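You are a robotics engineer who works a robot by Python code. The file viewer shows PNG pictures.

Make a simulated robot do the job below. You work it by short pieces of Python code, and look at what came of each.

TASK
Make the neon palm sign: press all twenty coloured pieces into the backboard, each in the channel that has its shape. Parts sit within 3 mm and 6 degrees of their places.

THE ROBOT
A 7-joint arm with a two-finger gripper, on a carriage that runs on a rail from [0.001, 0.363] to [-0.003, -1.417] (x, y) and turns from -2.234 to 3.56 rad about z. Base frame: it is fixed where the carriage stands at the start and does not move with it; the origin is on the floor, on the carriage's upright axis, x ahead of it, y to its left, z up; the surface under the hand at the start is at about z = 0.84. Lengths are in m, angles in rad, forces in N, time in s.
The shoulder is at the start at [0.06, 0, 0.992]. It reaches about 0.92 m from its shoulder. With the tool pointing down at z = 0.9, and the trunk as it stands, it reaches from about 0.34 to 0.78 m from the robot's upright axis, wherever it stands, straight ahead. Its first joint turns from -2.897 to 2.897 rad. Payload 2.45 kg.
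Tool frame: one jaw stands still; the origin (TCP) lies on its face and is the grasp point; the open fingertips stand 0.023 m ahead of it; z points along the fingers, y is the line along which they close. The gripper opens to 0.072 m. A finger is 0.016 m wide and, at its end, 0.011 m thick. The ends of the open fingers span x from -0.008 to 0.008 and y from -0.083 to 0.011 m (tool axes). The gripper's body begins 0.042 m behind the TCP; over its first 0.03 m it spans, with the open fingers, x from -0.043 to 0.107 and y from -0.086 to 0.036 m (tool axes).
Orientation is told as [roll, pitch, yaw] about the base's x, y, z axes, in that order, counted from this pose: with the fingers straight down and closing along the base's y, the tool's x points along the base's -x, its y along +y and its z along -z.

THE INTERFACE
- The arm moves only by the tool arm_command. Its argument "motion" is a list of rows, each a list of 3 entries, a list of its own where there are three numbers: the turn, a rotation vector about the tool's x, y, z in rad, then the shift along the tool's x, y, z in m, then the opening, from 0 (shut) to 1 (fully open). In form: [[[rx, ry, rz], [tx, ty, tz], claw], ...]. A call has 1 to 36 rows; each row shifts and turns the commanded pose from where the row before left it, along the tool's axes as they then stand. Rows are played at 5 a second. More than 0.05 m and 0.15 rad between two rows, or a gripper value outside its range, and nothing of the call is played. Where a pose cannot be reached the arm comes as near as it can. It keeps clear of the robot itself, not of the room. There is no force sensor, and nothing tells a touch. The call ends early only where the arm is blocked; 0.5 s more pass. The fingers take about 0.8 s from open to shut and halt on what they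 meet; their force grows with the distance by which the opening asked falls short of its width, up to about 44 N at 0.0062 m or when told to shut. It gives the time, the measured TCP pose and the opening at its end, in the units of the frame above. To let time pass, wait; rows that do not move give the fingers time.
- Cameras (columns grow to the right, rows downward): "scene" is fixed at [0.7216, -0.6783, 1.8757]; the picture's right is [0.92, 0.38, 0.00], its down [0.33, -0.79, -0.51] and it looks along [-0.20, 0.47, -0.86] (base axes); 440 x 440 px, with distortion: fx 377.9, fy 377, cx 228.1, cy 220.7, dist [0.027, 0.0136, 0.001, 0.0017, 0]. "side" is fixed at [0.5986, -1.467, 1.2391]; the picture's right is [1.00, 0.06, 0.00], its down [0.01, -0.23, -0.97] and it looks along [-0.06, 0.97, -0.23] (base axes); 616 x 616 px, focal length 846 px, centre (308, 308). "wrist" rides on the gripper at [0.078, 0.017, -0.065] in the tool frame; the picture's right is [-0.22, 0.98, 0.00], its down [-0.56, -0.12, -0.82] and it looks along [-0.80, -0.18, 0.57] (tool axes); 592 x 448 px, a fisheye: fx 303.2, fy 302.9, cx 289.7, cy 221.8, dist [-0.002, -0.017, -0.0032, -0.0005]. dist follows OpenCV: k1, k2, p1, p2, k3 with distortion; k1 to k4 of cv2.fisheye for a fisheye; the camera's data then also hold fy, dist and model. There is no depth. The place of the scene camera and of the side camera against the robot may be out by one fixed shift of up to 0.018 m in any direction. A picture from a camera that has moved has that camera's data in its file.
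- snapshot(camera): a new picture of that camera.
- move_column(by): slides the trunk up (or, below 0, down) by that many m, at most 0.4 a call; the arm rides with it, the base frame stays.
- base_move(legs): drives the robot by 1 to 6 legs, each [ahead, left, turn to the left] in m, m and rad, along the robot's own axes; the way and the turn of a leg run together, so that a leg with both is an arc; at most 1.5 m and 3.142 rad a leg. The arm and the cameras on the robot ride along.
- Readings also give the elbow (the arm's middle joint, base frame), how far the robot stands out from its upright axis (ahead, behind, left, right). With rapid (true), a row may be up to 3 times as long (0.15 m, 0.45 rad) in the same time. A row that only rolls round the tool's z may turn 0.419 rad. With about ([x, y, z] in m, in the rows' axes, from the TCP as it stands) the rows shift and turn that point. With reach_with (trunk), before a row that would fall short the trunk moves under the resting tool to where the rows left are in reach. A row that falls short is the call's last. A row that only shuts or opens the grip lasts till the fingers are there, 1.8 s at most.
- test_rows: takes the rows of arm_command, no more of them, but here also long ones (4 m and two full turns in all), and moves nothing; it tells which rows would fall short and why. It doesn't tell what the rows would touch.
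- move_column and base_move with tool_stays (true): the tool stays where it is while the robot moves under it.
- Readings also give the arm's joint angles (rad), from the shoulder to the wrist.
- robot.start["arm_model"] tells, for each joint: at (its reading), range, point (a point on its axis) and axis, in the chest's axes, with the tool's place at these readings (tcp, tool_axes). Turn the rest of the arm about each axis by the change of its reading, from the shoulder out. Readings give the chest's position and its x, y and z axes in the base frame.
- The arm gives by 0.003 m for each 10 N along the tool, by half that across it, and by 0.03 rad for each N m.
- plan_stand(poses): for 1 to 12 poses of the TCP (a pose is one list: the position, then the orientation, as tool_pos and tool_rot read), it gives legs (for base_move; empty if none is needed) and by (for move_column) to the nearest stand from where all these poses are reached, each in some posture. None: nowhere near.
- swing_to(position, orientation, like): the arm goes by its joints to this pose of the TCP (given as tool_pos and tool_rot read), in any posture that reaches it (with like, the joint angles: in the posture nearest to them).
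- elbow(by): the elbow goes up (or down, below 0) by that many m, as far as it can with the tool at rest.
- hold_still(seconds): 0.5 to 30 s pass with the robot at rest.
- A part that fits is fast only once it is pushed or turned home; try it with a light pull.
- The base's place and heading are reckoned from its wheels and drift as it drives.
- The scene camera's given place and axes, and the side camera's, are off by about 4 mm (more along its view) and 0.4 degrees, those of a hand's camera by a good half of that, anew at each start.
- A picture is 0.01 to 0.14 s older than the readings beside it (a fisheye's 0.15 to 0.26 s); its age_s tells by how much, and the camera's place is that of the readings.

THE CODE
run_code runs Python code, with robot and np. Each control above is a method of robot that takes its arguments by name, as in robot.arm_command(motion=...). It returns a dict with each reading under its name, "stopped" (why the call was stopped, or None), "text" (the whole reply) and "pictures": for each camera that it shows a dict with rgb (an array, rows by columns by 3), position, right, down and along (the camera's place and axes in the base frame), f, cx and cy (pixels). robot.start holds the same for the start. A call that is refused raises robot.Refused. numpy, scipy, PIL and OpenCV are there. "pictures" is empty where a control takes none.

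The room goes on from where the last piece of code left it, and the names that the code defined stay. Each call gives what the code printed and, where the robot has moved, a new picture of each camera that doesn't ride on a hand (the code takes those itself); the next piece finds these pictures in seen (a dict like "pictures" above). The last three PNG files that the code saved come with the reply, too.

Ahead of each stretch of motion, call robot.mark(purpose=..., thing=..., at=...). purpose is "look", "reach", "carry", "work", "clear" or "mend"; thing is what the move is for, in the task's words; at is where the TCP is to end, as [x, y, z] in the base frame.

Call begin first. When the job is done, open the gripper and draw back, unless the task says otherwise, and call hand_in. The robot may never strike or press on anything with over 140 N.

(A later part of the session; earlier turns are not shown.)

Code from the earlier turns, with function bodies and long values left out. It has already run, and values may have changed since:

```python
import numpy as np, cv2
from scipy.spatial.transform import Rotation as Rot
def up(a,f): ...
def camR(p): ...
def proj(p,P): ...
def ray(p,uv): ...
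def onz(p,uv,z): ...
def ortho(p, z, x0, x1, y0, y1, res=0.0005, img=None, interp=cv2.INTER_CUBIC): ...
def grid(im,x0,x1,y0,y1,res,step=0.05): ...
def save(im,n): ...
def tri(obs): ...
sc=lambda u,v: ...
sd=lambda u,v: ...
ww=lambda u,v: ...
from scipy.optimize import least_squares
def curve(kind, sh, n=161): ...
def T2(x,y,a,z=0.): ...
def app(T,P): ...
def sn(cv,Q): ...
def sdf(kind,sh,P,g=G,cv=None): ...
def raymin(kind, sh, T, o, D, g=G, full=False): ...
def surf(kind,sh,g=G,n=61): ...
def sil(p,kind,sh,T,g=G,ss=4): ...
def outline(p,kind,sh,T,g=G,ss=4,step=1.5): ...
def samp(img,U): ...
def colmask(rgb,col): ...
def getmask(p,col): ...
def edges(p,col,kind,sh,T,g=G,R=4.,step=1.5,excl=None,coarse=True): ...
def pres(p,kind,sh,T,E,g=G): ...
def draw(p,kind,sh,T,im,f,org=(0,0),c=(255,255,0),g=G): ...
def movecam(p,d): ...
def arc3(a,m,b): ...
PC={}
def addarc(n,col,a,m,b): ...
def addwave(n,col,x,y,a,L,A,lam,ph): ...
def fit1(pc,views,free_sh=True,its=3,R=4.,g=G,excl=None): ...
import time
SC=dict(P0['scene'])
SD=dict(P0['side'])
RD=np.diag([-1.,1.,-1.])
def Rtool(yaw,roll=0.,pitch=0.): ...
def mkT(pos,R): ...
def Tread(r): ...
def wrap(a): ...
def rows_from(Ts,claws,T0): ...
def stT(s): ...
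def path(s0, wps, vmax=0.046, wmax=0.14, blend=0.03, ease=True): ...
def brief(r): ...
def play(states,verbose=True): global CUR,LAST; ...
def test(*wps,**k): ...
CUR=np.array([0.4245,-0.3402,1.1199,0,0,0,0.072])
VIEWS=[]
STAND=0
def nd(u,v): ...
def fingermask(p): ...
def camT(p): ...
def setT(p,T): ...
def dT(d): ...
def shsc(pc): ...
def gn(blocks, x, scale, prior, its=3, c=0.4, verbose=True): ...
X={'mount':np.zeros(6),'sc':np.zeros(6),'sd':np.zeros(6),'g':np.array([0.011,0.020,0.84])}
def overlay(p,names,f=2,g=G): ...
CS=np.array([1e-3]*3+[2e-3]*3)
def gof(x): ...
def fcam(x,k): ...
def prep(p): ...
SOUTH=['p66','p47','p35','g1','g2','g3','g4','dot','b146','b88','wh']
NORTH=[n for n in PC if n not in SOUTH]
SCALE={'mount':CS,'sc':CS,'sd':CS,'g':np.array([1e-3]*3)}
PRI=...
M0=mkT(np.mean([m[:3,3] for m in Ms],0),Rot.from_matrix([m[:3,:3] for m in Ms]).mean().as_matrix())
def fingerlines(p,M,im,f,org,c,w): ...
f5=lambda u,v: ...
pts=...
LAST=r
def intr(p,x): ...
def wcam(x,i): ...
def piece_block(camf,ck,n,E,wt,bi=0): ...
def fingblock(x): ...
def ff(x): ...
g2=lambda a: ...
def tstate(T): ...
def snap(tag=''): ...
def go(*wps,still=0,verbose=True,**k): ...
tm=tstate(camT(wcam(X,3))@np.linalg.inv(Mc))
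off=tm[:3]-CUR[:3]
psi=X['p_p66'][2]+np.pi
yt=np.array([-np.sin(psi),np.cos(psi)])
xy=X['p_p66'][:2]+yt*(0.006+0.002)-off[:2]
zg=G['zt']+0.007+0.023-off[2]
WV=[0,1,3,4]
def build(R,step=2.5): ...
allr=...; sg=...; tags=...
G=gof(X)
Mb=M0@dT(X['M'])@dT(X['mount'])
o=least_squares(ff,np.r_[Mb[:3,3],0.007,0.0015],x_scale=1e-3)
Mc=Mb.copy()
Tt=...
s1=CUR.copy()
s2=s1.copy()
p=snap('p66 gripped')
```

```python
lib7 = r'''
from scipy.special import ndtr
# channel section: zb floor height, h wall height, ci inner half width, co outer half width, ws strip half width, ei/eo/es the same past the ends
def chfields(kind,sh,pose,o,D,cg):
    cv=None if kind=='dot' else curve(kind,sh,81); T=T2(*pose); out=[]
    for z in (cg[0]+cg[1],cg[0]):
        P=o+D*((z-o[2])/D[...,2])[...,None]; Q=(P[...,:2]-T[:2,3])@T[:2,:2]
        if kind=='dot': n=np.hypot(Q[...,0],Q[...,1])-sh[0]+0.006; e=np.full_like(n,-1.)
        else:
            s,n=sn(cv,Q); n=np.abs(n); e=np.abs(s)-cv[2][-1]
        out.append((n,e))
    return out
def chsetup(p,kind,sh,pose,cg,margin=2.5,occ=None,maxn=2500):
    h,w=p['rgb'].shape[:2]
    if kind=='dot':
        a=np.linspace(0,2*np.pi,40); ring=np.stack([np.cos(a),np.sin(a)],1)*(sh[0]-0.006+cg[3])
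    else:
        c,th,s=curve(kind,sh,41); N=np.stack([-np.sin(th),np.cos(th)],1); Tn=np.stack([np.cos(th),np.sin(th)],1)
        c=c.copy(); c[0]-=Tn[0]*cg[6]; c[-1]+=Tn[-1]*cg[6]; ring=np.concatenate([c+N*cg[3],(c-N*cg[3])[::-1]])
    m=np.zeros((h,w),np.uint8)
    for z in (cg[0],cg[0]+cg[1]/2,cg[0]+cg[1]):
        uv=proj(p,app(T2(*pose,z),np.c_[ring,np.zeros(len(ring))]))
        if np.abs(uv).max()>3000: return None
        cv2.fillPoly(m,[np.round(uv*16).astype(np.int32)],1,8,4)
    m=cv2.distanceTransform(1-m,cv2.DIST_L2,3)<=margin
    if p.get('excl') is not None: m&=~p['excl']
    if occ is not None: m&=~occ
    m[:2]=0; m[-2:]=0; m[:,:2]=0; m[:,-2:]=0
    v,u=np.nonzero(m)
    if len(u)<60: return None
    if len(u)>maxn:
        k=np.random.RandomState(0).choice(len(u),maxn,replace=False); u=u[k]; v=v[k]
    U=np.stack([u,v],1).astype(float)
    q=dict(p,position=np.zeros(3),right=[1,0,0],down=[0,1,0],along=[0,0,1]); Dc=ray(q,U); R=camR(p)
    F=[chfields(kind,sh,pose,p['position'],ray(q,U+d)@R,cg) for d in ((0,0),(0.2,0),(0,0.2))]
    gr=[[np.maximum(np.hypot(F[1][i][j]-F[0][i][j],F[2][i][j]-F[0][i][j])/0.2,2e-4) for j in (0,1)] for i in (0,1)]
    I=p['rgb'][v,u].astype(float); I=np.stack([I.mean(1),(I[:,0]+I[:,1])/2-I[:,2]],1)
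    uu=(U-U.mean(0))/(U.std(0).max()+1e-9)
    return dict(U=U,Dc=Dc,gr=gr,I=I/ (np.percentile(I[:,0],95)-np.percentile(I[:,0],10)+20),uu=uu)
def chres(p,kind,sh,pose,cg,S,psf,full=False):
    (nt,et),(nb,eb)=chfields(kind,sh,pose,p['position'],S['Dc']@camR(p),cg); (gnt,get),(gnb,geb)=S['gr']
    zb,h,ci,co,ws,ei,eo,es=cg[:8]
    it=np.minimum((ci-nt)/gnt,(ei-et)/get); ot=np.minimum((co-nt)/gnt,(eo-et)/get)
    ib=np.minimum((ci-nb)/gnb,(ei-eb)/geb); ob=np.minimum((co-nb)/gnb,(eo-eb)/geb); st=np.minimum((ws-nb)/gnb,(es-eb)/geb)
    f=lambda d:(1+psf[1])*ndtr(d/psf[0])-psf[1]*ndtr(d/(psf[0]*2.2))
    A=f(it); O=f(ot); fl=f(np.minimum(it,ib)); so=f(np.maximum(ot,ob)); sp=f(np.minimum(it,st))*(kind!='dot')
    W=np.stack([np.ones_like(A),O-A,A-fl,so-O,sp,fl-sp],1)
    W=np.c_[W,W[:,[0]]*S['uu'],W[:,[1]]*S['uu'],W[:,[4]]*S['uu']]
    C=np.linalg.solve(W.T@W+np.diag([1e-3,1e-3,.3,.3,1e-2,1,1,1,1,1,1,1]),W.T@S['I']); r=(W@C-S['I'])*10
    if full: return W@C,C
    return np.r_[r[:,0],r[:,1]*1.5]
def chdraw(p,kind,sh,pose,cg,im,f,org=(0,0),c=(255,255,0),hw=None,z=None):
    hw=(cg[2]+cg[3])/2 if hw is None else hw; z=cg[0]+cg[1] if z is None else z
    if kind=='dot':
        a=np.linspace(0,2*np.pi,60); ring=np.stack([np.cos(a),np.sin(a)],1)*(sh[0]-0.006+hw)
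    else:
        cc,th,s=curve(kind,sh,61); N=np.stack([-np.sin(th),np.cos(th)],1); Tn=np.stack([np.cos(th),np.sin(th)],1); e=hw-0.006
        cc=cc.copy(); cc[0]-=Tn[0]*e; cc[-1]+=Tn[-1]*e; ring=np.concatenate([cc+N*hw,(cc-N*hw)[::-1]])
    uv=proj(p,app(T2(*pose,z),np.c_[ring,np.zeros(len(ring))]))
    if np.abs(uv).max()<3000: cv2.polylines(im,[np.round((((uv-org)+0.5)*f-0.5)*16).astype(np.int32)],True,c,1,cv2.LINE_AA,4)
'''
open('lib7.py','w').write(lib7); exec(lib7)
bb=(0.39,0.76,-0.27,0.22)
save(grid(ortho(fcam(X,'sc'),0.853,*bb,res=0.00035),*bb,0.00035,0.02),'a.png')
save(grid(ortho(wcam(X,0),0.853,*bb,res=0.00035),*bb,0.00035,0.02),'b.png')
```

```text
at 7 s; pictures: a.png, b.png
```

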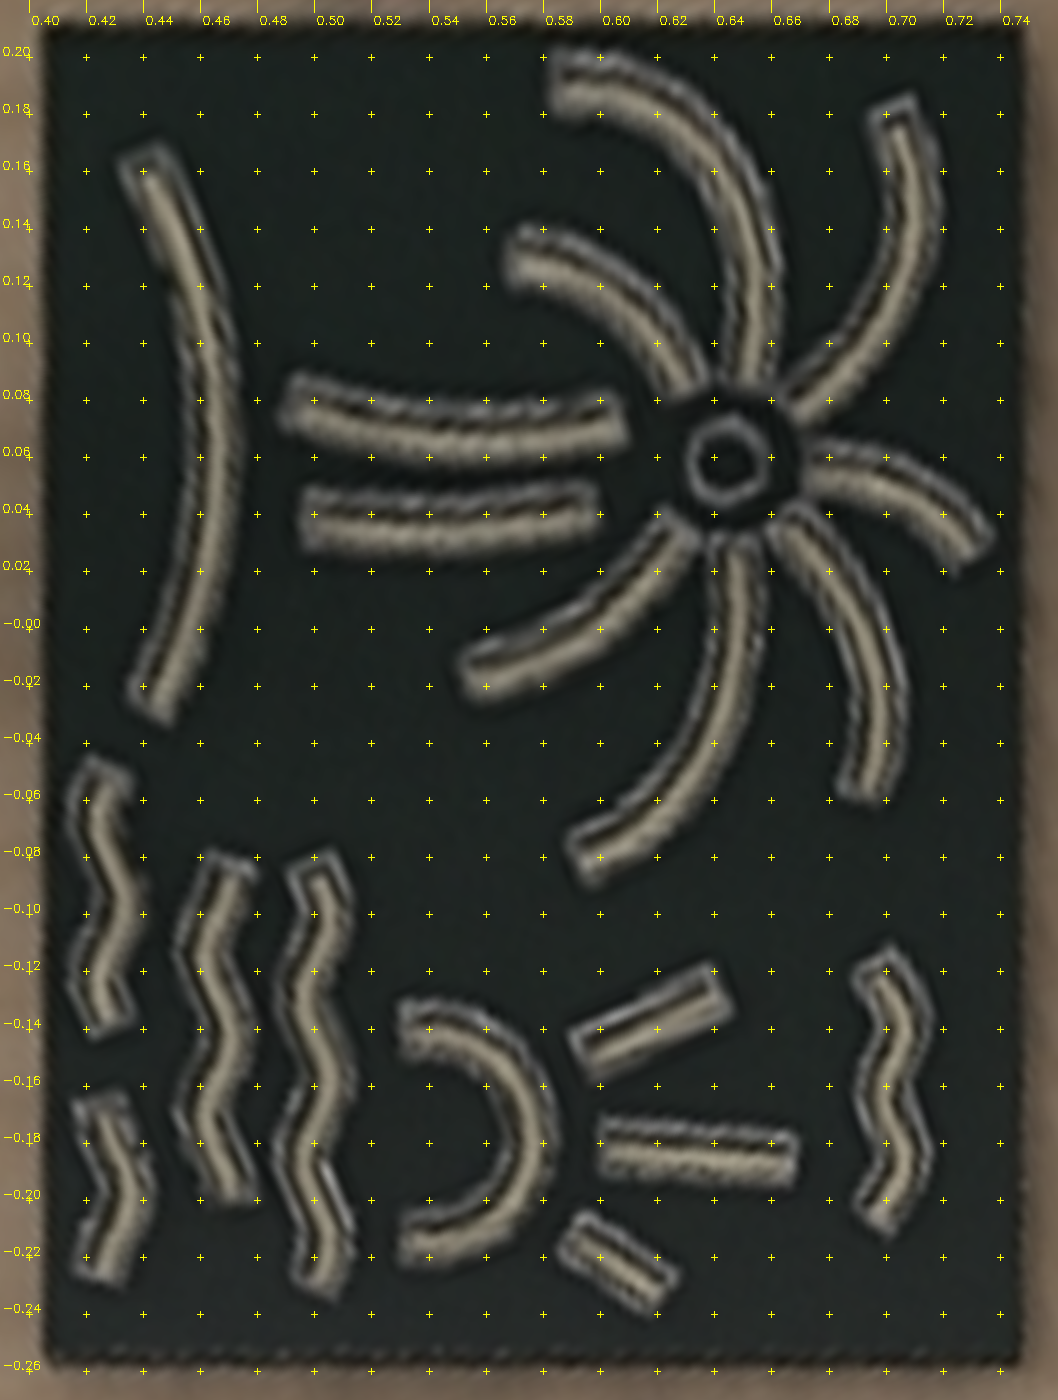

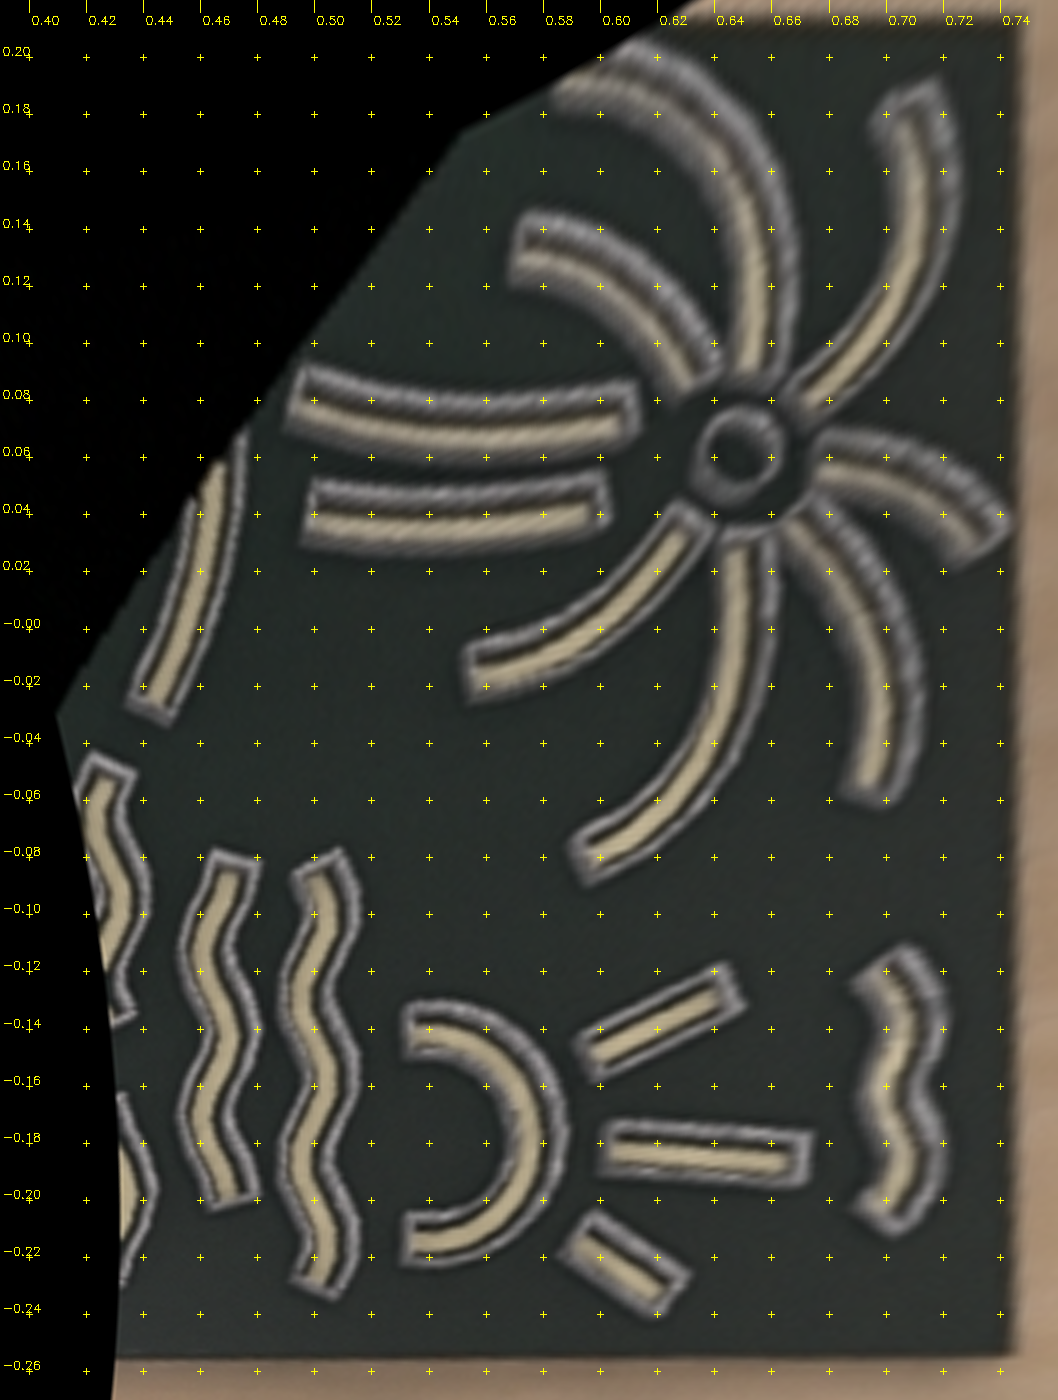

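```python
CH={}
def charc(n,a,m,b,asym=True):
    po,sh=arc3(a,m,b); CH[n]=dict(kind='arc',pose=np.array(po),sh=np.r_[sh,0,0] if asym else np.array(sh))
charc('isl',(0.442,0.162),(0.467,0.067),(0.443,-0.028))
charc('y2',(0.494,0.077),(0.55,0.068),(0.606,0.071)); charc('y1',(0.499,0.037),(0.548,0.035),(0.597,0.04))
charc('L1',(0.653,0.088),(0.643,0.157),(0.586,0.19)); charc('L2',(0.63,0.085),(0.607,0.116),(0.571,0.131))
charc('L3',(0.669,0.076),(0.705,0.122),(0.703,0.18)); charc('L4',(0.674,0.056),(0.705,0.05),(0.731,0.028))
charc('L5',(0.665,0.038),(0.694,-0.005),(0.692,-0.057)); charc('L6',(0.648,0.031),(0.639,-0.035),(0.594,-0.081))
charc('L7',(0.629,0.034),(0.598,0.0),(0.556,-0.018)); charc('sun',(0.533,-0.141),(0.576,-0.178),(0.533,-0.215),False)
for n,a_,b_ in (('p47',(0.597,-0.15),(0.642,-0.129)),('p66',(0.602,-0.183),(0.666,-0.186)),('p35',(0.592,-0.213),(0.621,-0.233))):
    charc(n,a_,(np.array(a_)+b_)/2,b_,False)
CH['dot']=dict(kind='dot',pose=np.array([0.644,0.058,0.]),sh=np.array([0.0108]))
for n,x_,y_ in (('b146',0.501,-0.157),('b120',0.466,-0.142),('b88',0.428,-0.094),('b58',0.428,-0.196),('wh',0.703,-0.163)):
    sh=X['s_'+n].copy(); sh[3]=np.sign(sh[3])*np.pi/2; sh[1]=0.0045 if n!='wh' else 0.004
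    CH[n]=dict(kind='wave',pose=np.array([x_,y_,np.pi/2]),sh=sh)
Y={'cg':np.array([0.853,0.005,0.007,0.0088,0.004,0.001,0.0028,-0.001]),'psfw':np.array([0.7,0.3]),'psfs':np.array([0.6,0.3])}
YS={'cg':np.ones(8)*1e-3,'psfw':np.ones(2)*0.3,'psfs':np.ones(2)*0.3}
YP={'cg':(Y['cg'].copy(),np.ones(8)*0.002),'psfw':(Y['psfw'].copy(),np.ones(2)*0.2),'psfs':(Y['psfs'].copy(),np.ones(2)*0.2)}
for n,c in CH.items():
    Y['c_'+n]=c['pose']; Y['cs_'+n]=c['sh']; YS['c_'+n]=np.array([1e-3,1e-3,0.02]); YS['cs_'+n]=shsc(c)
    YP['c_'+n]=(c['pose'].copy(),np.array([0.005,0.005,0.1 if n!='dot' else 0])); YP['cs_'+n]=(c['sh'].copy(),shsc(c)*np.array([4,4,8,4][:len(c['sh'])]))
for n in ('p47','p66','p35'): YP['cs_'+n][1][1]=0
def chblock(camf,ck,n,S,psf,wt=1.):
    return (ck+['cg',psf,'c_'+n,'cs_'+n],lambda x:chres(camf(x),CH[n]['kind'],x['cs_'+n],x['c_'+n],x['cg'],S,x[psf]),wt)
cams=[(fcam(X,'sc'),'psfs'),(wcam(X,0),'psfw'),(wcam(X,1),'psfw')]
t0=time.time()
for rep in range(3):
    B=[]
    for p,ps in cams:
        for n,c in CH.items():
            S=chsetup(p,c['kind'],c['sh'],c['pose'],Y['cg'],margin=1.5,maxn=900)
            if S: B.append(chblock(lambda x,p=p:p,[],n,S,ps,0.3))
    sg,allr=gn(B,Y,YS,YP,its=3,c=1.5); print(time.time()-t0)
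print(Y['cg'].round(4),Y['psfw'],Y['psfs'])
for n,c in CH.items(): print(n,c['pose'].round(4),c['sh'].round(4), X['s_'+n].round(4) if n in PC else '')
for n in PC:
    if n[0]=='g': print(n,X['s_'+n].round(4))
p=cams[1][0]; im=up(p['rgb'][0:190,360:592],6)
for n,c in CH.items(): chdraw(p,c['kind'],c['sh'],c['pose'],Y['cg'],im,6,(360,0))
save(im,'a.png')
```

```text
it 0 n 54632 med 0.327 step 7.152
it 1 n 54632 med 0.267 step 3.433
it 2 n 54632 med 0.239 step 1.8
3.00925874710083
it 0 n 54188 med 0.227 step 1.301
it 1 n 54188 med 0.223 step 1.074
it 2 n 54188 med 0.223 step 0.991
5.934618949890137
it 0 n 54780 med 0.219 step 1.223
it 1 n 54780 med 0.219 step 1.219
it 2 n 54780 med 0.219 step 1.271
10.072834968566895
[0.853  0.0047 0.0068 0.009  0.0033 0.0032 0.005  0.0015] [0.82486258 0.45319254] [0.50593946 0.55250604]
isl [0.465  0.0674 1.5787] [0.1922 5.2167 0.3996 0.4314] [0.1994 5.0792 0.4109 0.1214]
y2 [ 0.5495  0.0666 -0.0532] [ 0.1093  4.3818 -1.0328 -2.4069] [ 0.1155  4.2966 -0.3353  0.1654]
y1 [0.5472 0.0348 0.0331] [ 0.0934  3.5859 -1.275  -0.3522] [ 0.102   1.9933 -0.0352 -0.3676]
L1 [0.6442 0.156  2.1213] [ 0.1385 12.7857  3.3465 -1.5665] 
L2 [0.6065 0.1145 2.492 ] [ 0.0739 13.6386  3.4563 -0.4546] 
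L3 [0.7044 0.12   1.2435] [ 0.1136 12.0843  6.2434 -0.7195] 
L4 [0.7055 0.0477 2.6937] [ 0.0606 15.2283 -0.5797 -0.4841] 
L5 [ 0.694  -0.0075  1.8329] [ 0.1003 12.1486 -6.5817 -0.6041] 
L6 [ 0.6391 -0.037   1.1092] [ 0.1274  9.8985 -4.0439 -1.3104] 
L7 [ 5.967e-01 -4.000e-04  6.021e-01] [ 0.0879  9.2405 -3.9726 -1.5992] 
sun [ 0.5757 -0.1779  1.5727] [ 0.1231 27.3914] [ 0.1285 28.458 ]
p47 [ 0.618  -0.1396  0.4553] [0.0454 0.    ] [0.0488 0.    ]
p66 [ 0.634  -0.1848 -0.0703] [0.0591 0.    ] [0.0631 0.    ]
p35 [ 0.606  -0.2233 -0.5962] [0.0298 0.    ] [0.0351 0.    ]
dot [0.6446 0.057  0.    ] [0.0107] [0.0109]
b146 [ 0.4997 -0.1574  1.5697] [ 0.1388  0.0046  0.0571 -1.5807] [ 0.1424  0.0046  0.0568 -1.5516]
b120 [ 0.4652 -0.1417  1.5701] [ 0.1098  0.0046  0.0574 -1.5465] [ 0.1187  0.0051  0.0567 -1.6362]
b88 [ 0.4273 -0.094   1.572 ] [ 0.0824  0.0046  0.0575 -1.5307] [ 0.085   0.0045  0.0567 -1.5442]
b58 [ 0.4293 -0.1963  1.5701] [ 0.0531  0.0047  0.058  -1.543 ] [ 0.0593  0.0046  0.0564 -1.4169]
wh [ 0.7024 -0.1629  1.5666] [0.0813 0.004  0.0448 1.6113] [0.0844 0.0039 0.044  1.3703]
g1 [ 0.1425 13.2223  5.8794 -1.7195]
g2 [ 0.1168 12.373   3.1006  0.4616]
g3 [ 0.1028 12.5145 -1.6653  0.3489]
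g4 [ 0.0912 10.1118 -1.9535 -0.0843]
g5 [ 0.1301 11.0691 -0.9155 -0.2546]
g6 [ 0.0682 14.3569 -0.2358 -0.1488]
g7 [ 0.0787 14.9817 -0.0543 -0.1801]
at 7 s; pictures: a.png
```

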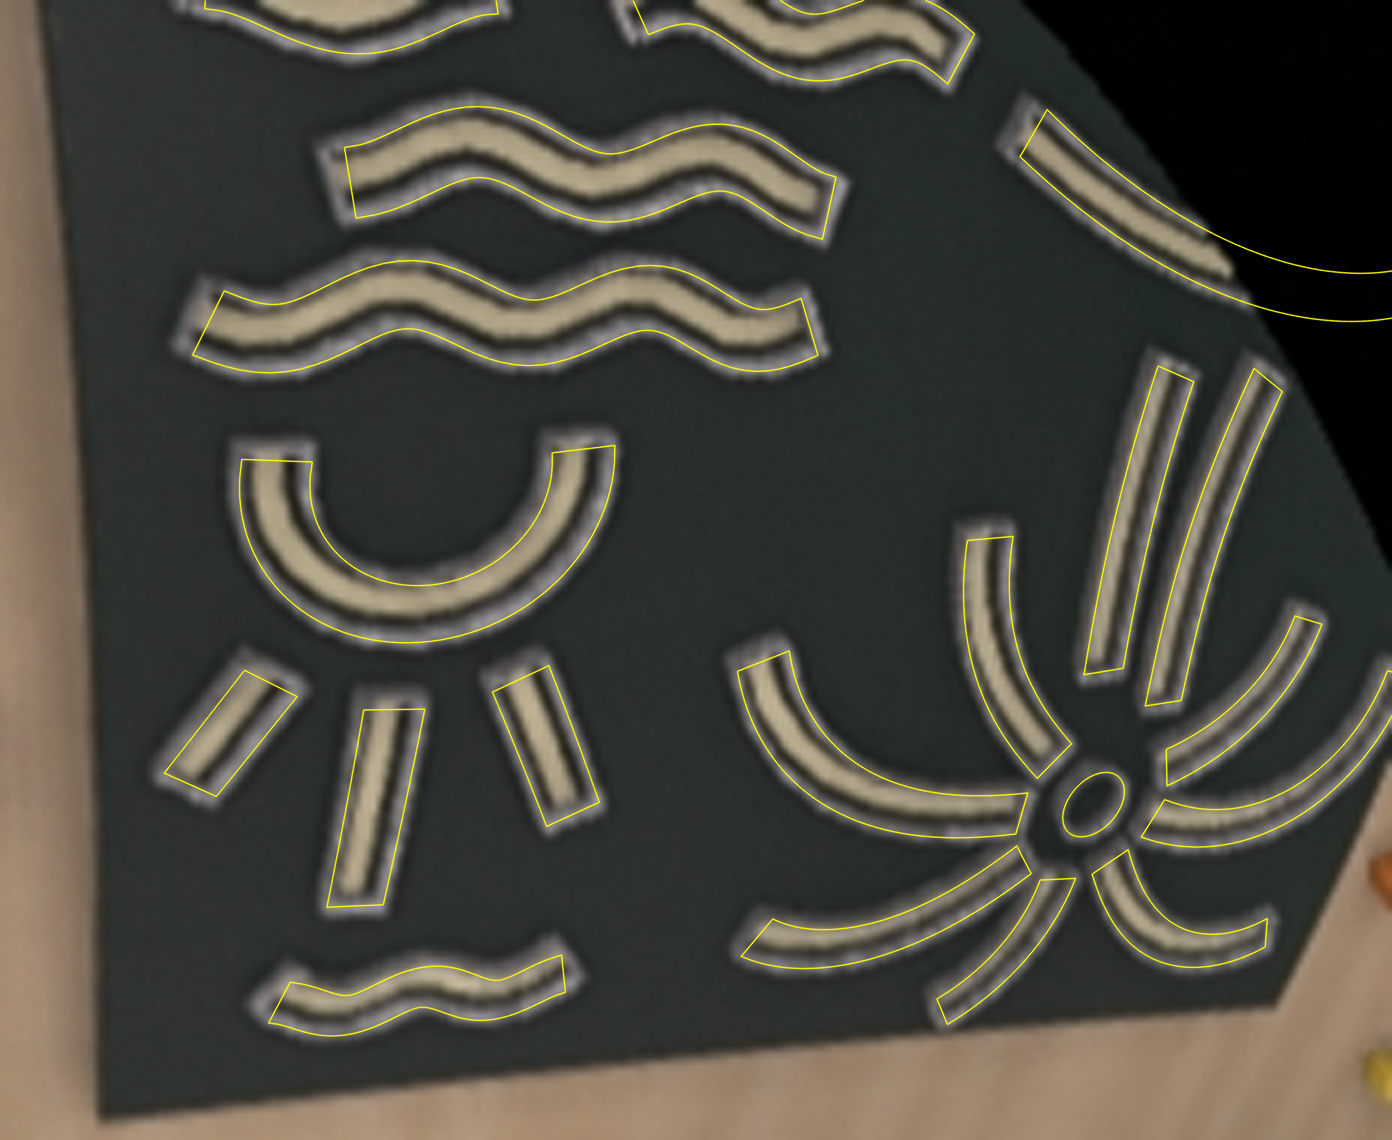

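```python
for a_,b_ in dict(L1='g1',L3='g2',L5='g3',L7='g4',L6='g5',L4='g6',L2='g7').items():
    CH[b_]=CH.pop(a_)
    for D in (Y,YS,YP):
        for pre in ('c_','cs_'): D[pre+b_]=D.pop(pre+a_)
print(test([CUR[0],CUR[1],0.92,CUR[3],0,0,0],[0.52,-0.255,0.965,0.7,0,0,0],[0.634,-0.182,0.925,-0.07,0,0,0],[0.634,-0.182,0.88,-0.07,0,0,0])['text'])
robot.mark(purpose='carry',thing='long pink ray piece',at=[0.634,-0.182,0.883])
go([CUR[0],CUR[1],0.915,CUR[3],0,0,0],[0.52,-0.255,0.965,0.7,0,0,0],still=2)
p=snap('carry p66'); save(up(p['rgb'],2),'a.png')
```

```text
every row is in reach
t 9.0 pos [0.521, -0.2531, 0.9671] rot [0.0, 0.002, 0.699] w 0.0107 q [0.606, 0.559, 0.15, 1.674, -0.393, 1.073, -1.405] stop None | off mm [1.  1.9 2.1]
at 9 s; pictures: scene, side, a.png
```

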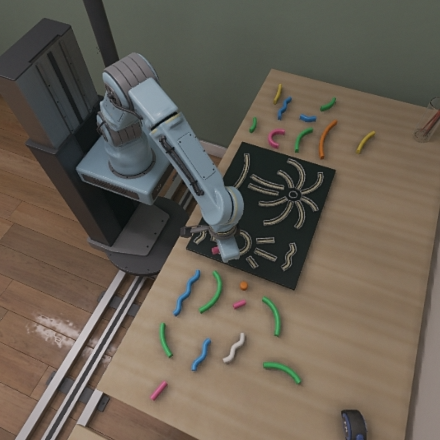

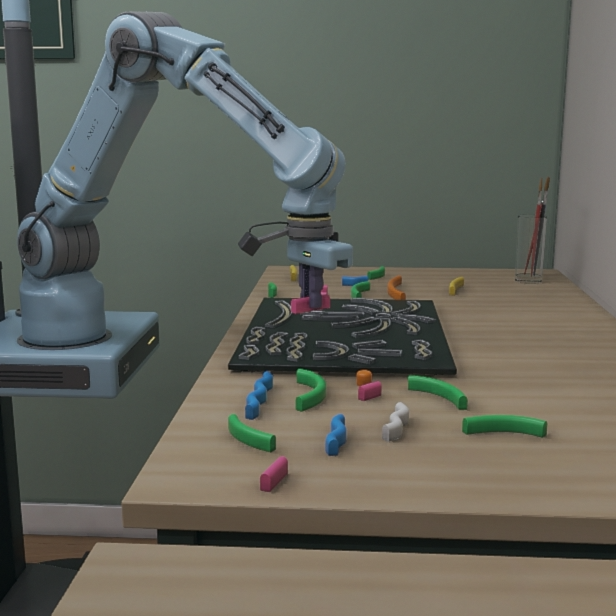

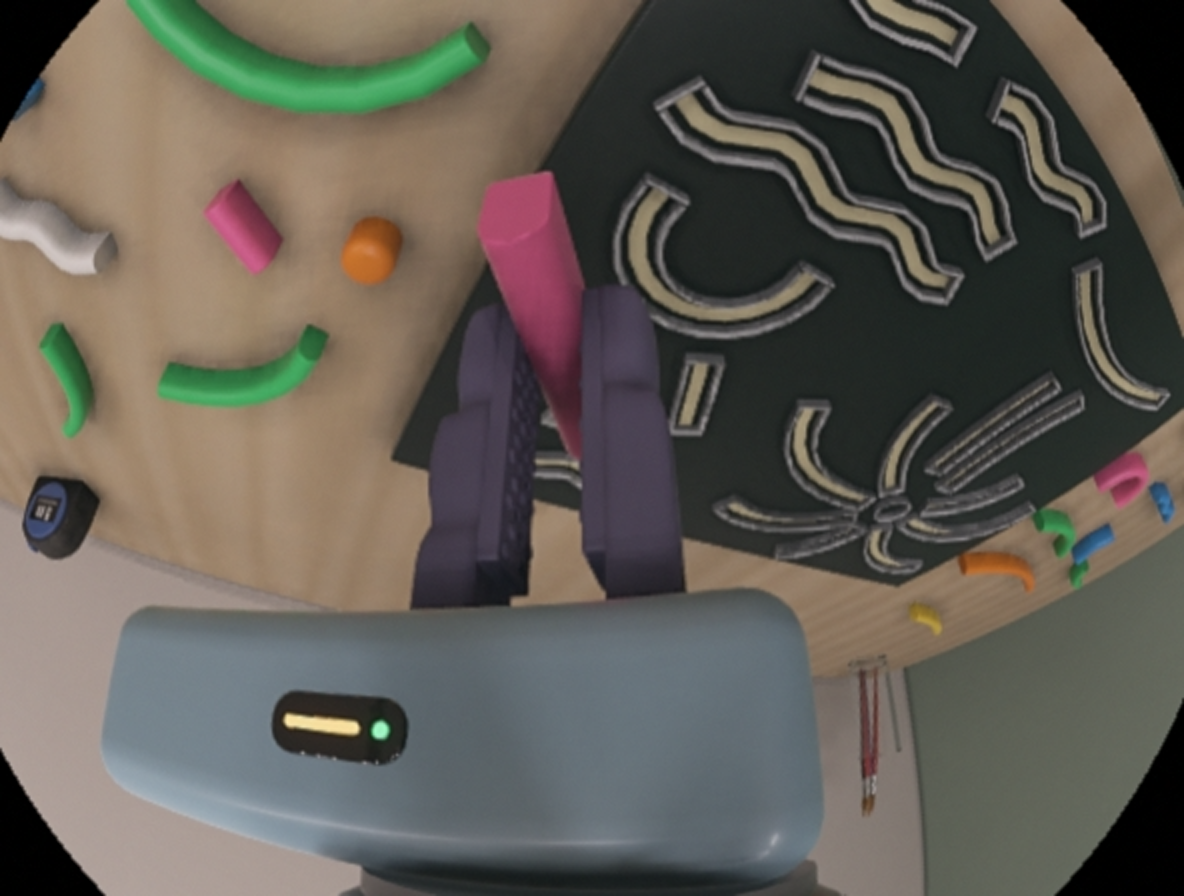

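```python
go([0.620,-0.195,0.94,0.05,0,0,0],[0.6335,-0.183,0.91,-0.07,0,0,0],still=2)
p=snap('hover ch p66'); save(up(p['rgb'],2),'a.png')
```

```text
t 11.0 pos [0.6336, -0.1803, 0.9113] rot [0.001, -0.001, -0.069] w 0.0107 q [0.281, 0.791, -0.038, 1.405, -0.265, 1.11, -0.562] stop None | off mm [0.1 2.7 1.3]
at 11 s; pictures: scene, side, a.png
```

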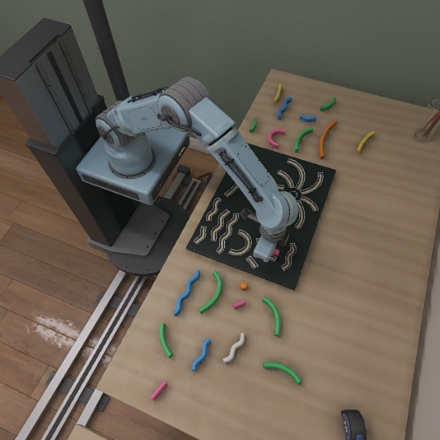

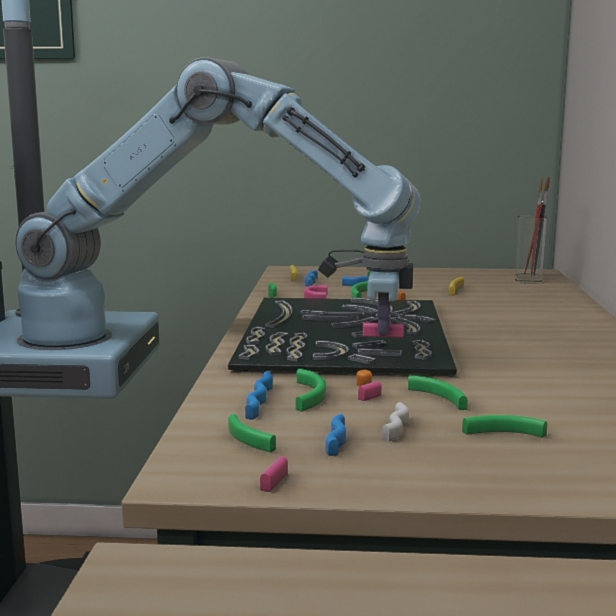

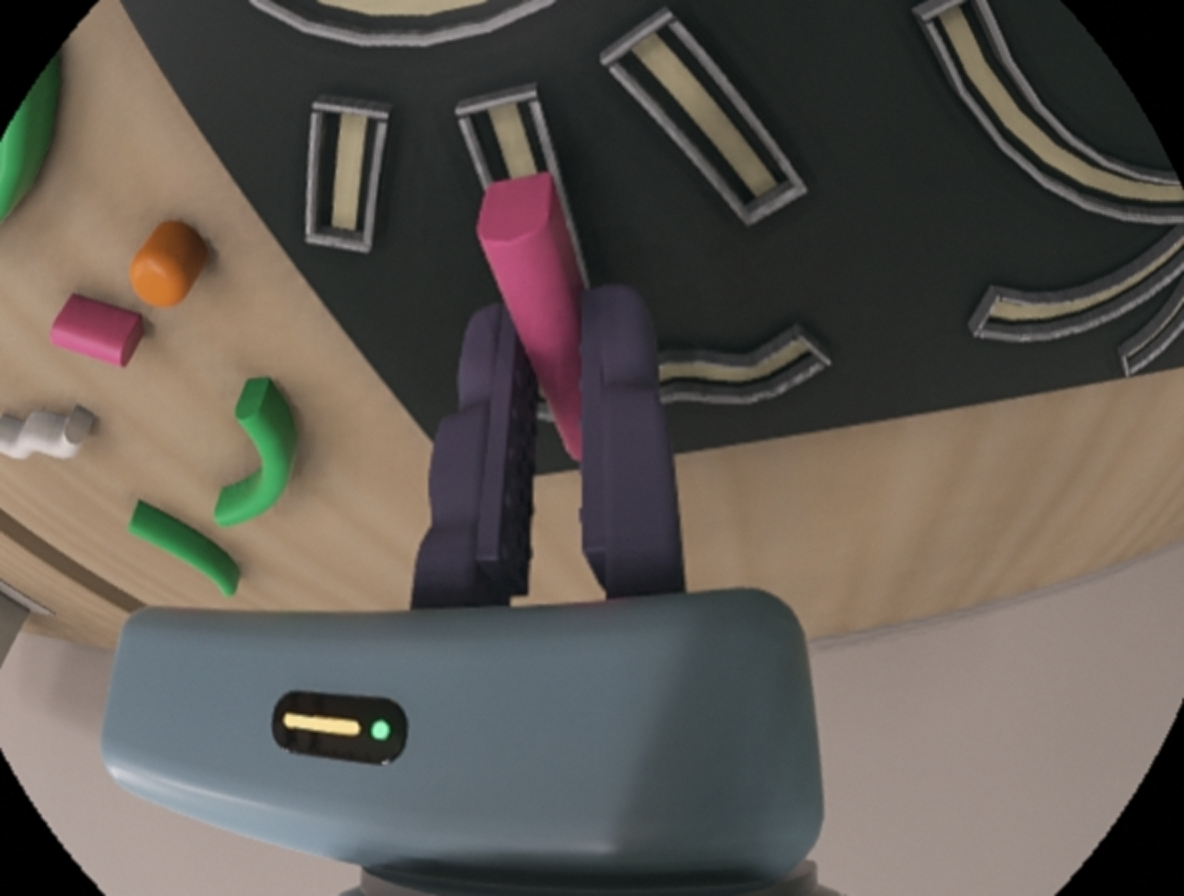

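```python
p=VIEWS[-1]
save(up(g2(p['rgb'][0:130,140:410]),6),'a.png')
save(up(g2(p['rgb'][0:120,290:410]),11),'b.png')
print([(i,v['tag']) for i,v in enumerate(VIEWS)])
```

```text
[(0, 'start'), (1, 'in1'), (2, 'hover p66'), (3, 'hover p66 settled'), (4, 'at p66 open'), (5, 'p66 gripped'), (6, 'carry p66'), (7, 'hover ch p66')]
at 11 s; pictures: a.png, b.png
```

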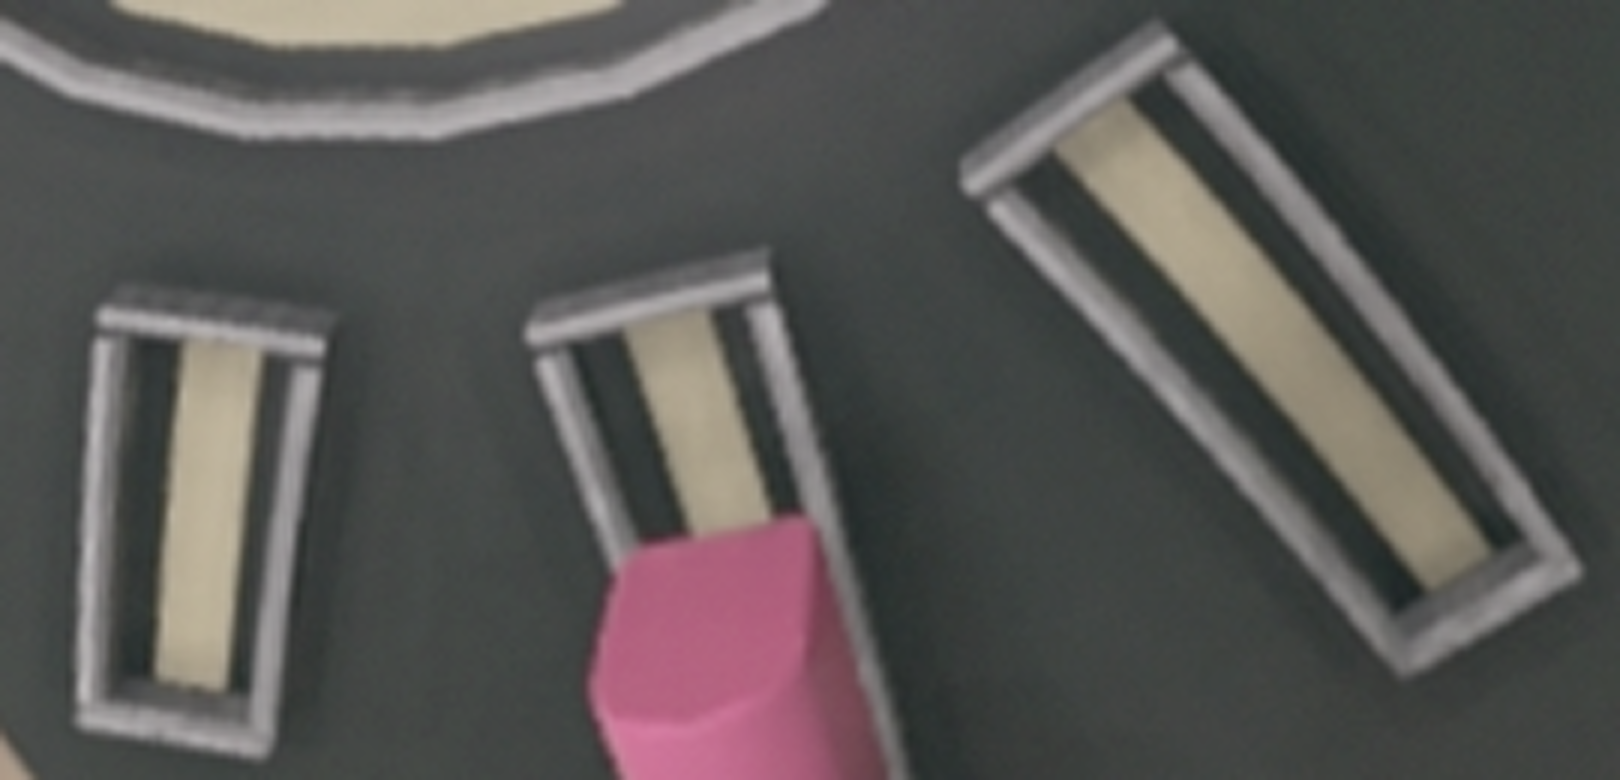

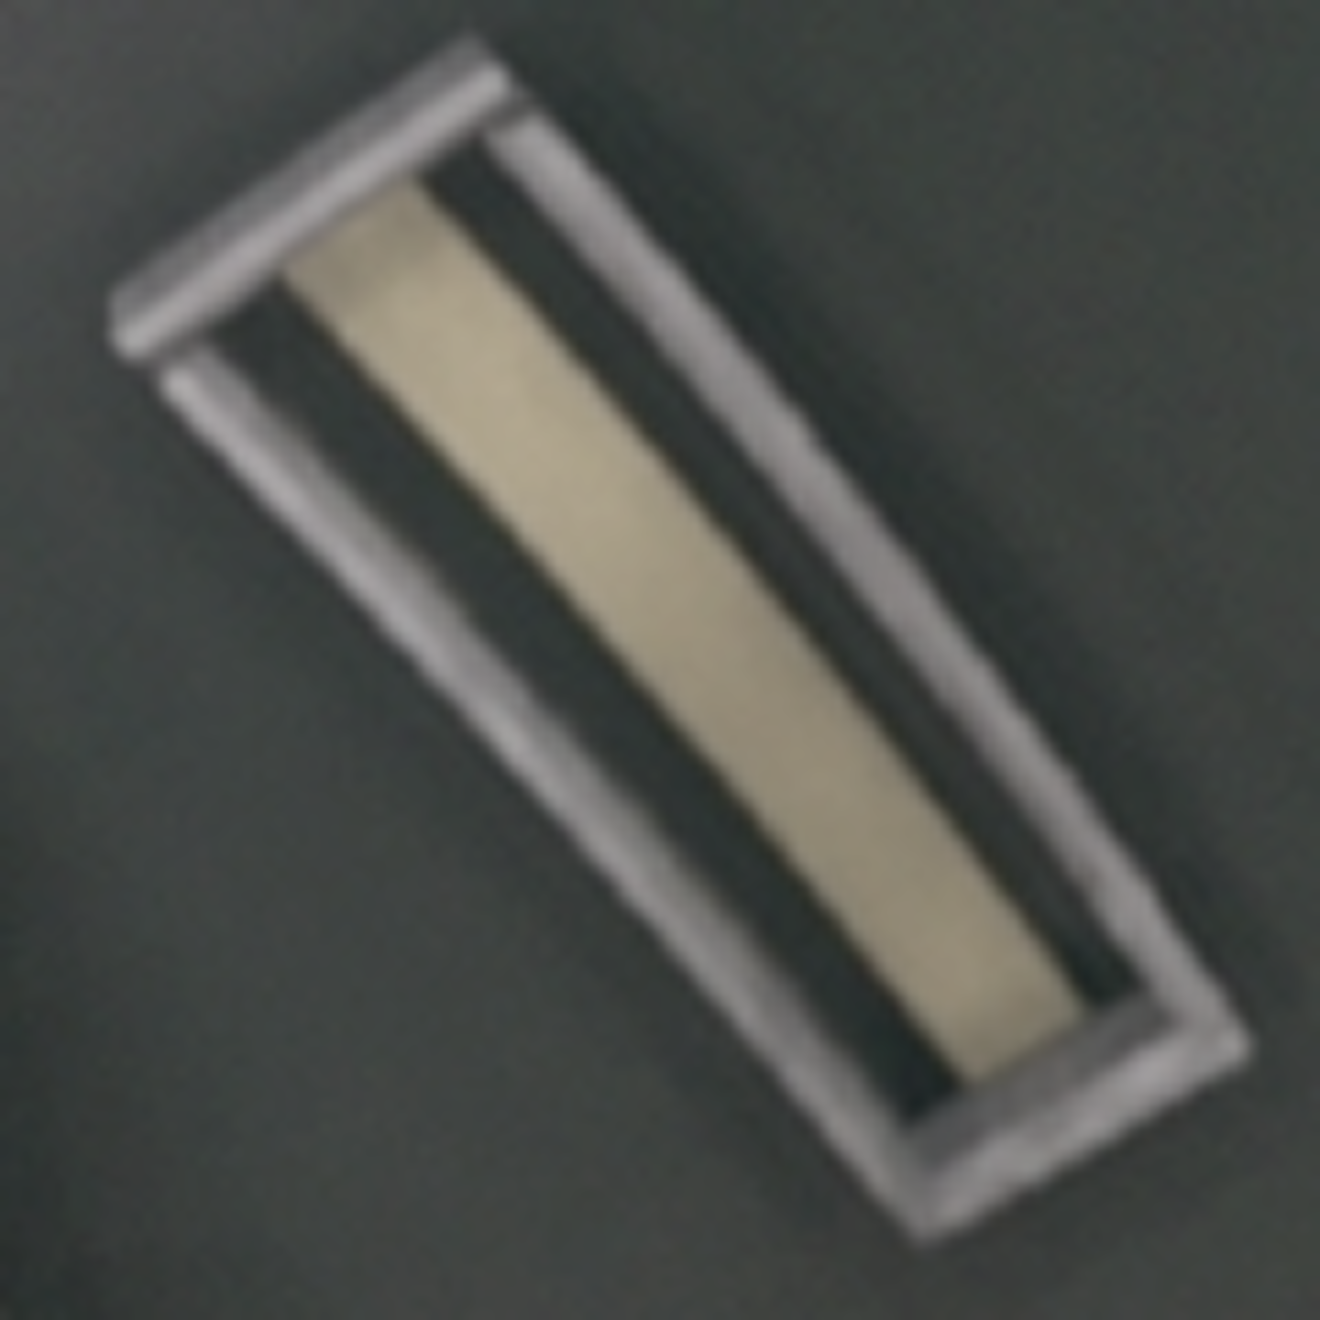

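```python
lib8 = r'''
# cg: zb, h shoulder, ci, co, ws, h ridge, ridge half width, extra end clearance
def chfields(kind,sh,pose,o,D,cg):
    T=T2(*pose); zs=np.array([cg[0]+cg[5],cg[0]+cg[1],cg[0]])
    P=o+D[None]*((zs[:,None]-o[2])/D[None,:,2])[...,None]; Q=(P[...,:2]-T[:2,3])@T[:2,:2]
    if kind=='dot':
        n=np.hypot(Q[...,0],Q[...,1])-sh[0]+0.006; return np.stack([n,np.full_like(n,-1.)],1)
    cv=curve(kind,sh,81); s,n=sn(cv,Q)
    return np.stack([np.abs(n),np.abs(s)-cv[2][-1]+0.006-cg[7]],1)
def chsetup(p,kind,sh,pose,cg,margin=2.5,occ=None,maxn=2500):
    h,w=p['rgb'].shape[:2]
    if kind=='dot':
        a=np.linspace(0,2*np.pi,40); ring=np.stack([np.cos(a),np.sin(a)],1)*(sh[0]-0.006+cg[3])
    else:
        c,th,s=curve(kind,sh,41); N=np.stack([-np.sin(th),np.cos(th)],1); Tn=np.stack([np.cos(th),np.sin(th)],1); e=cg[3]-0.006+cg[7]
        c=c.copy(); c[0]-=Tn[0]*e; c[-1]+=Tn[-1]*e; ring=np.concatenate([c+N*cg[3],(c-N*cg[3])[::-1]])
    m=np.zeros((h,w),np.uint8)
    for z in (cg[0],cg[0]+cg[5]/2,cg[0]+cg[5]):
        uv=proj(p,app(T2(*pose,z),np.c_[ring,np.zeros(len(ring))]))
        if np.abs(uv).max()>3000: return None
        cv2.fillPoly(m,[np.round(uv*16).astype(np.int32)],1,8,4)
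    if not m.any(): return None
    m=cv2.distanceTransform(1-m,cv2.DIST_L2,3)<=margin
    if p.get('excl') is not None: m&=~p['excl']
    if occ is not None: m&=~occ
    m[:2]=0; m[-2:]=0; m[:,:2]=0; m[:,-2:]=0
    v,u=np.nonzero(m); n0=len(u)
    if n0<150: return None
    if n0>maxn:
        k=np.random.RandomState(0).choice(n0,maxn,replace=False); u=u[k]; v=v[k]
    U=np.stack([u,v],1).astype(float)
    q=dict(p,position=np.zeros(3),right=[1,0,0],down=[0,1,0],along=[0,0,1]); Dc=ray(q,U); R=camR(p)
    F=[chfields(kind,sh,pose,p['position'],ray(q,U+d)@R,cg) for d in ((0,0),(0.2,0),(0,0.2))]
    gr=np.maximum(np.hypot(F[1]-F[0],F[2]-F[0])/0.2,2e-4)
    I=p['rgb'][v,u].astype(float); I=np.stack([I.mean(1),(I[:,0]+I[:,1])/2-I[:,2]],1)
    uu=(U-U.mean(0))/(U.std(0).max()+1e-9)
    return dict(U=U,Dc=Dc,gr=gr,I=I/(np.percentile(I[:,0],95)-np.percentile(I[:,0],10)+20),uu=uu,n0=n0)
def chres(p,kind,sh,pose,cg,S,psf,full=False):
    F=chfields(kind,sh,pose,p['position'],S['Dc']@camR(p),cg); gr=S['gr']
    zb,h,ci,co,ws,hr,cr,de=cg
    ins=lambda l,c:((c-F[l])/gr[l]).min(0)
    ar=ins(0,cr); as_=np.minimum(ar,ins(1,ci)); ab=np.minimum(as_,ins(2,ci)); st=np.minimum(ab,(ws-F[2,0])/gr[2,0])
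    os_=np.maximum(ar,ins(1,co)); ob=np.maximum(os_,ins(2,co))
    f=lambda d:(1+psf[1])*ndtr(d/psf[0])-psf[1]*ndtr(d/(psf[0]*2.2))
    ar,as_,ab,st,os_,ob=map(f,(ar,as_,ab,st,os_,ob)); st=st*(kind!='dot')
    W=np.stack([np.ones_like(ar),os_-as_,st,ar-as_,as_-ab,ob-os_,ab-st],1)
    W=np.c_[W,W[:,[0]]*S['uu'],W[:,[1]]*S['uu'],W[:,[2]]*S['uu']]
    C=np.linalg.solve(W.T@W+np.diag([1e-3,1e-3,1e-2,2,.3,.3,1,1,1,1,1,1,1]),W.T@S['I']); r=(W@C-S['I'])*10
    if full: return W@C,C
    return np.r_[r[:,0],r[:,1]*1.5]
def chblock(camf,ck,n,S,psf,wt=1.):
    return (ck+['cg',psf,'c_'+n,'s_'+n],lambda x:chres(camf(x),PC[n]['kind'],x['s_'+n],x['c_'+n],x['cg'],S,x[psf])/3,wt*9)
def silm(p,n,T,d=3):
    m=sil(p,PC[n]['kind'],X['s_'+n],T,G,ss=1)
    return cv2.dilate(m,np.ones((2*d+1,2*d+1),np.uint8))>0
def occmask(p,skip=None):
    m=np.zeros(p['rgb'].shape[:2],bool)
    for n in p.get('placed',[]):
        if n!=skip: m|=silm(p,n,T2(*X['c_'+n],X['cg'][0]),4)
    if p.get('held') and p['held']!=skip: m|=silm(p,p['held'],camT(p)@np.linalg.inv(Mc)@p['Tin'],5)
    return m
def viewblocks(cf,ck,R=3.,wt=3.,bi=0,psf='psfw',step=2.5,maxn=1200,pieces=True,chans=True,maxd=9,chw=0.08):
    p=cf(X); B=[]; tags=[]; g=gof(X); occ=occmask(p); ex=occ|p['excl'] if p.get('excl') is not None else occ
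    if pieces:
        for n in p['table']:
            pc=PC[n]; c=np.r_[X['p_'+n][:2],g['zt']]; dist=np.linalg.norm(c-p['position'])
            if dist>maxd or np.abs(proj(p,c)-(296,224)).max()>420: continue
            E=edges(p,pc['col'],pc['kind'],X['s_'+n],T2(*X['p_'+n],g['zt']),g,R=R if n!='wh' else min(R,3),step=step if dist/p['f']<0.0016 else 1.,excl=ex)
            if len(E)>10: B.append(piece_block(cf,ck,n,E,wt if n!='wh' else wt/3,bi)); tags.append('p_'+n)
    if chans:
        for n in PC:
            if n in p.get('placed',[]): continue
            v=p['position']-np.r_[X['c_'+n][:2],X['cg'][0]]
            if v[2]/np.linalg.norm(v)<0.36 or np.linalg.norm(v)>maxd: continue
            S=chsetup(p,PC[n]['kind'],X['s_'+n],X['c_'+n],X['cg'],margin=2 if bi==0 else 1.5,occ=occ,maxn=maxn)
            if S: B.append(chblock(cf,ck,n,S,psf,chw*wt/3*min(3,S['n0']/len(S['U'])))); tags.append('c_'+n)
    return B,tags
def addview(i,sp=0.0012,sr=0.002,init=None):
    prep(VIEWS[i]); k='v%d'%i; X[k]=np.zeros(6) if init is None else init.copy(); SCALE[k]=CS; PRI[k]=(np.zeros(6),np.array([sp]*3+[sr]*3))
def sub(B,free):
    return [([k for k in ks if k in free],f,w) for ks,f,w in B]
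def solve(B,free,its=3,c=0.5,verbose=False):
    x={k:X[k] for k in free}
    Bs=[(ks,(lambda _x,f=f:f(X)),w) for ks,f,w in sub(B,free)]
    return gn(Bs,x,SCALE,{k:PRI[k] for k in free if k in PRI},its=its,c=c,verbose=verbose)
def localize(i,reps=((6,1.5),(3,0.6),(3,0.5)),extra=[],**kw):
    k='v%d'%i
    for j,(R,c) in enumerate(reps):
        B,tags=viewblocks(lambda x:wcam(x,i),[k]+extra,R=R,maxd=0.45,**kw); old=X['psfw'].copy()
        if j==0: X['psfw'][:]=[2.0,0]
        sg,allr=solve(B,[k]+extra,its=3,c=c); X['psfw'][:]=old
    return sg,{t:round(float(np.sqrt(np.mean(r**2))),2) for t,r in zip(tags,allr)}
def show(i,f=2,extra=None):
    p=wcam(X,i); im=up(g2(p['rgb']),f)
    for n in p['table']: draw(p,PC[n]['kind'],X['s_'+n],T2(*X['p_'+n],G['zt']),im,f,g=G)
    for n in PC: chdraw(p,PC[n]['kind'],X['s_'+n],X['c_'+n],X['cg'],im,f,hw=X['cg'][6],z=X['cg'][0]+X['cg'][5],c=(0,255,255))
    if p.get('held'): draw(p,PC[p['held']]['kind'],X['s_'+p['held']],camT(p)@np.linalg.inv(Mc)@p['Tin'],im,f,g=G)
    return im[:300*f]
'''
open('lib8.py','w').write(lib8); exec(lib8)
X['cg']=np.array([0.853,0.0038,0.0068,0.009,0.0033,0.0052,0.008,0.0]); SCALE['cg']=np.ones(8)*1e-3; PRI['cg']=(X['cg'].copy(),np.ones(8)*0.001)
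for k in ('psfw','psfs'): X[k]=Y[k].copy(); SCALE[k]=YS[k]; PRI[k]=YP[k]
for n in PC:
    X['c_'+n]=Y['c_'+n].copy(); SCALE['c_'+n]=YS['c_'+n]; PRI['c_'+n]=(X['c_'+n].copy(),YP['c_'+n][1])
    if PC[n]['kind']=='wave':
        X['s_'+n][3]=np.sign(X['s_'+n][3])*np.pi/2; PRI['s_'+n]=(X['s_'+n].copy(),np.array([0.004,0.001,0.003,0.1]))
    elif len(X['s_'+n])==4: PRI['s_'+n]=(np.r_[X['s_'+n][:2],0,0],np.array([0.005,2.5,5,2]))
Tin0=np.array([[1,0,0,0],[0,-1,0,-0.0055],[0,0,-1,0.0298],[0,0,0,1.]])
for i,v in enumerate(VIEWS):
    v['table']=[n for n in PC if not(i>=5 and n=='p66')]; v['placed']=[]; v['held']='p66' if i>=5 else None; v['Tin']=Tin0
SC['table']=list(PC); SD['table']=SOUTH+['y1','y2']
for i in (5,6,7): addview(i); print(i,localize(i)[1],(X['v%d'%i]*1000).round(2))
save(np.vstack([show(6),show(7)]),'a.png')
```

```text
5 {'p_p35': 0.23, 'p_g1': 0.21, 'p_g2': 0.27, 'p_dot': 0.26, 'p_b146': 0.25} [-0.2  -0.03  1.58 -1.35 -0.08 -0.21]
6 {'p_p35': 0.34, 'p_g1': 0.39, 'p_g2': 0.31, 'p_g3': 0.23, 'p_dot': 0.25, 'p_wh': 0.9, 'c_p47': 0.18, 'c_g3': 0.29, 'c_g4': 0.17, 'c_g5': 0.37, 'c_sun': 0.36, 'c_isl': 0.2, 'c_y1': 0.28, 'c_y2': 0.29, 'c_dot': 0.35, 'c_b146': 0.21, 'c_b88': 0.24, 'c_wh': 0.14, 'c_b120': 0.37, 'c_b58': 0.32} [ 2.37  1.65  1.87  0.6   2.22 -1.37]
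7 {'p_p35': 0.84, 'p_g3': 0.44, 'p_wh': 1.08, 'c_p66': 0.59, 'c_p47': 0.51, 'c_p35': 0.57, 'c_g3': 0.34, 'c_g5': 0.56, 'c_g6': 0.28, 'c_sun': 0.64, 'c_wh': 0.5} [ 0.76  2.53 -0.84 11.86 -2.49  3.97]
at 11 s; pictures: a.png
```

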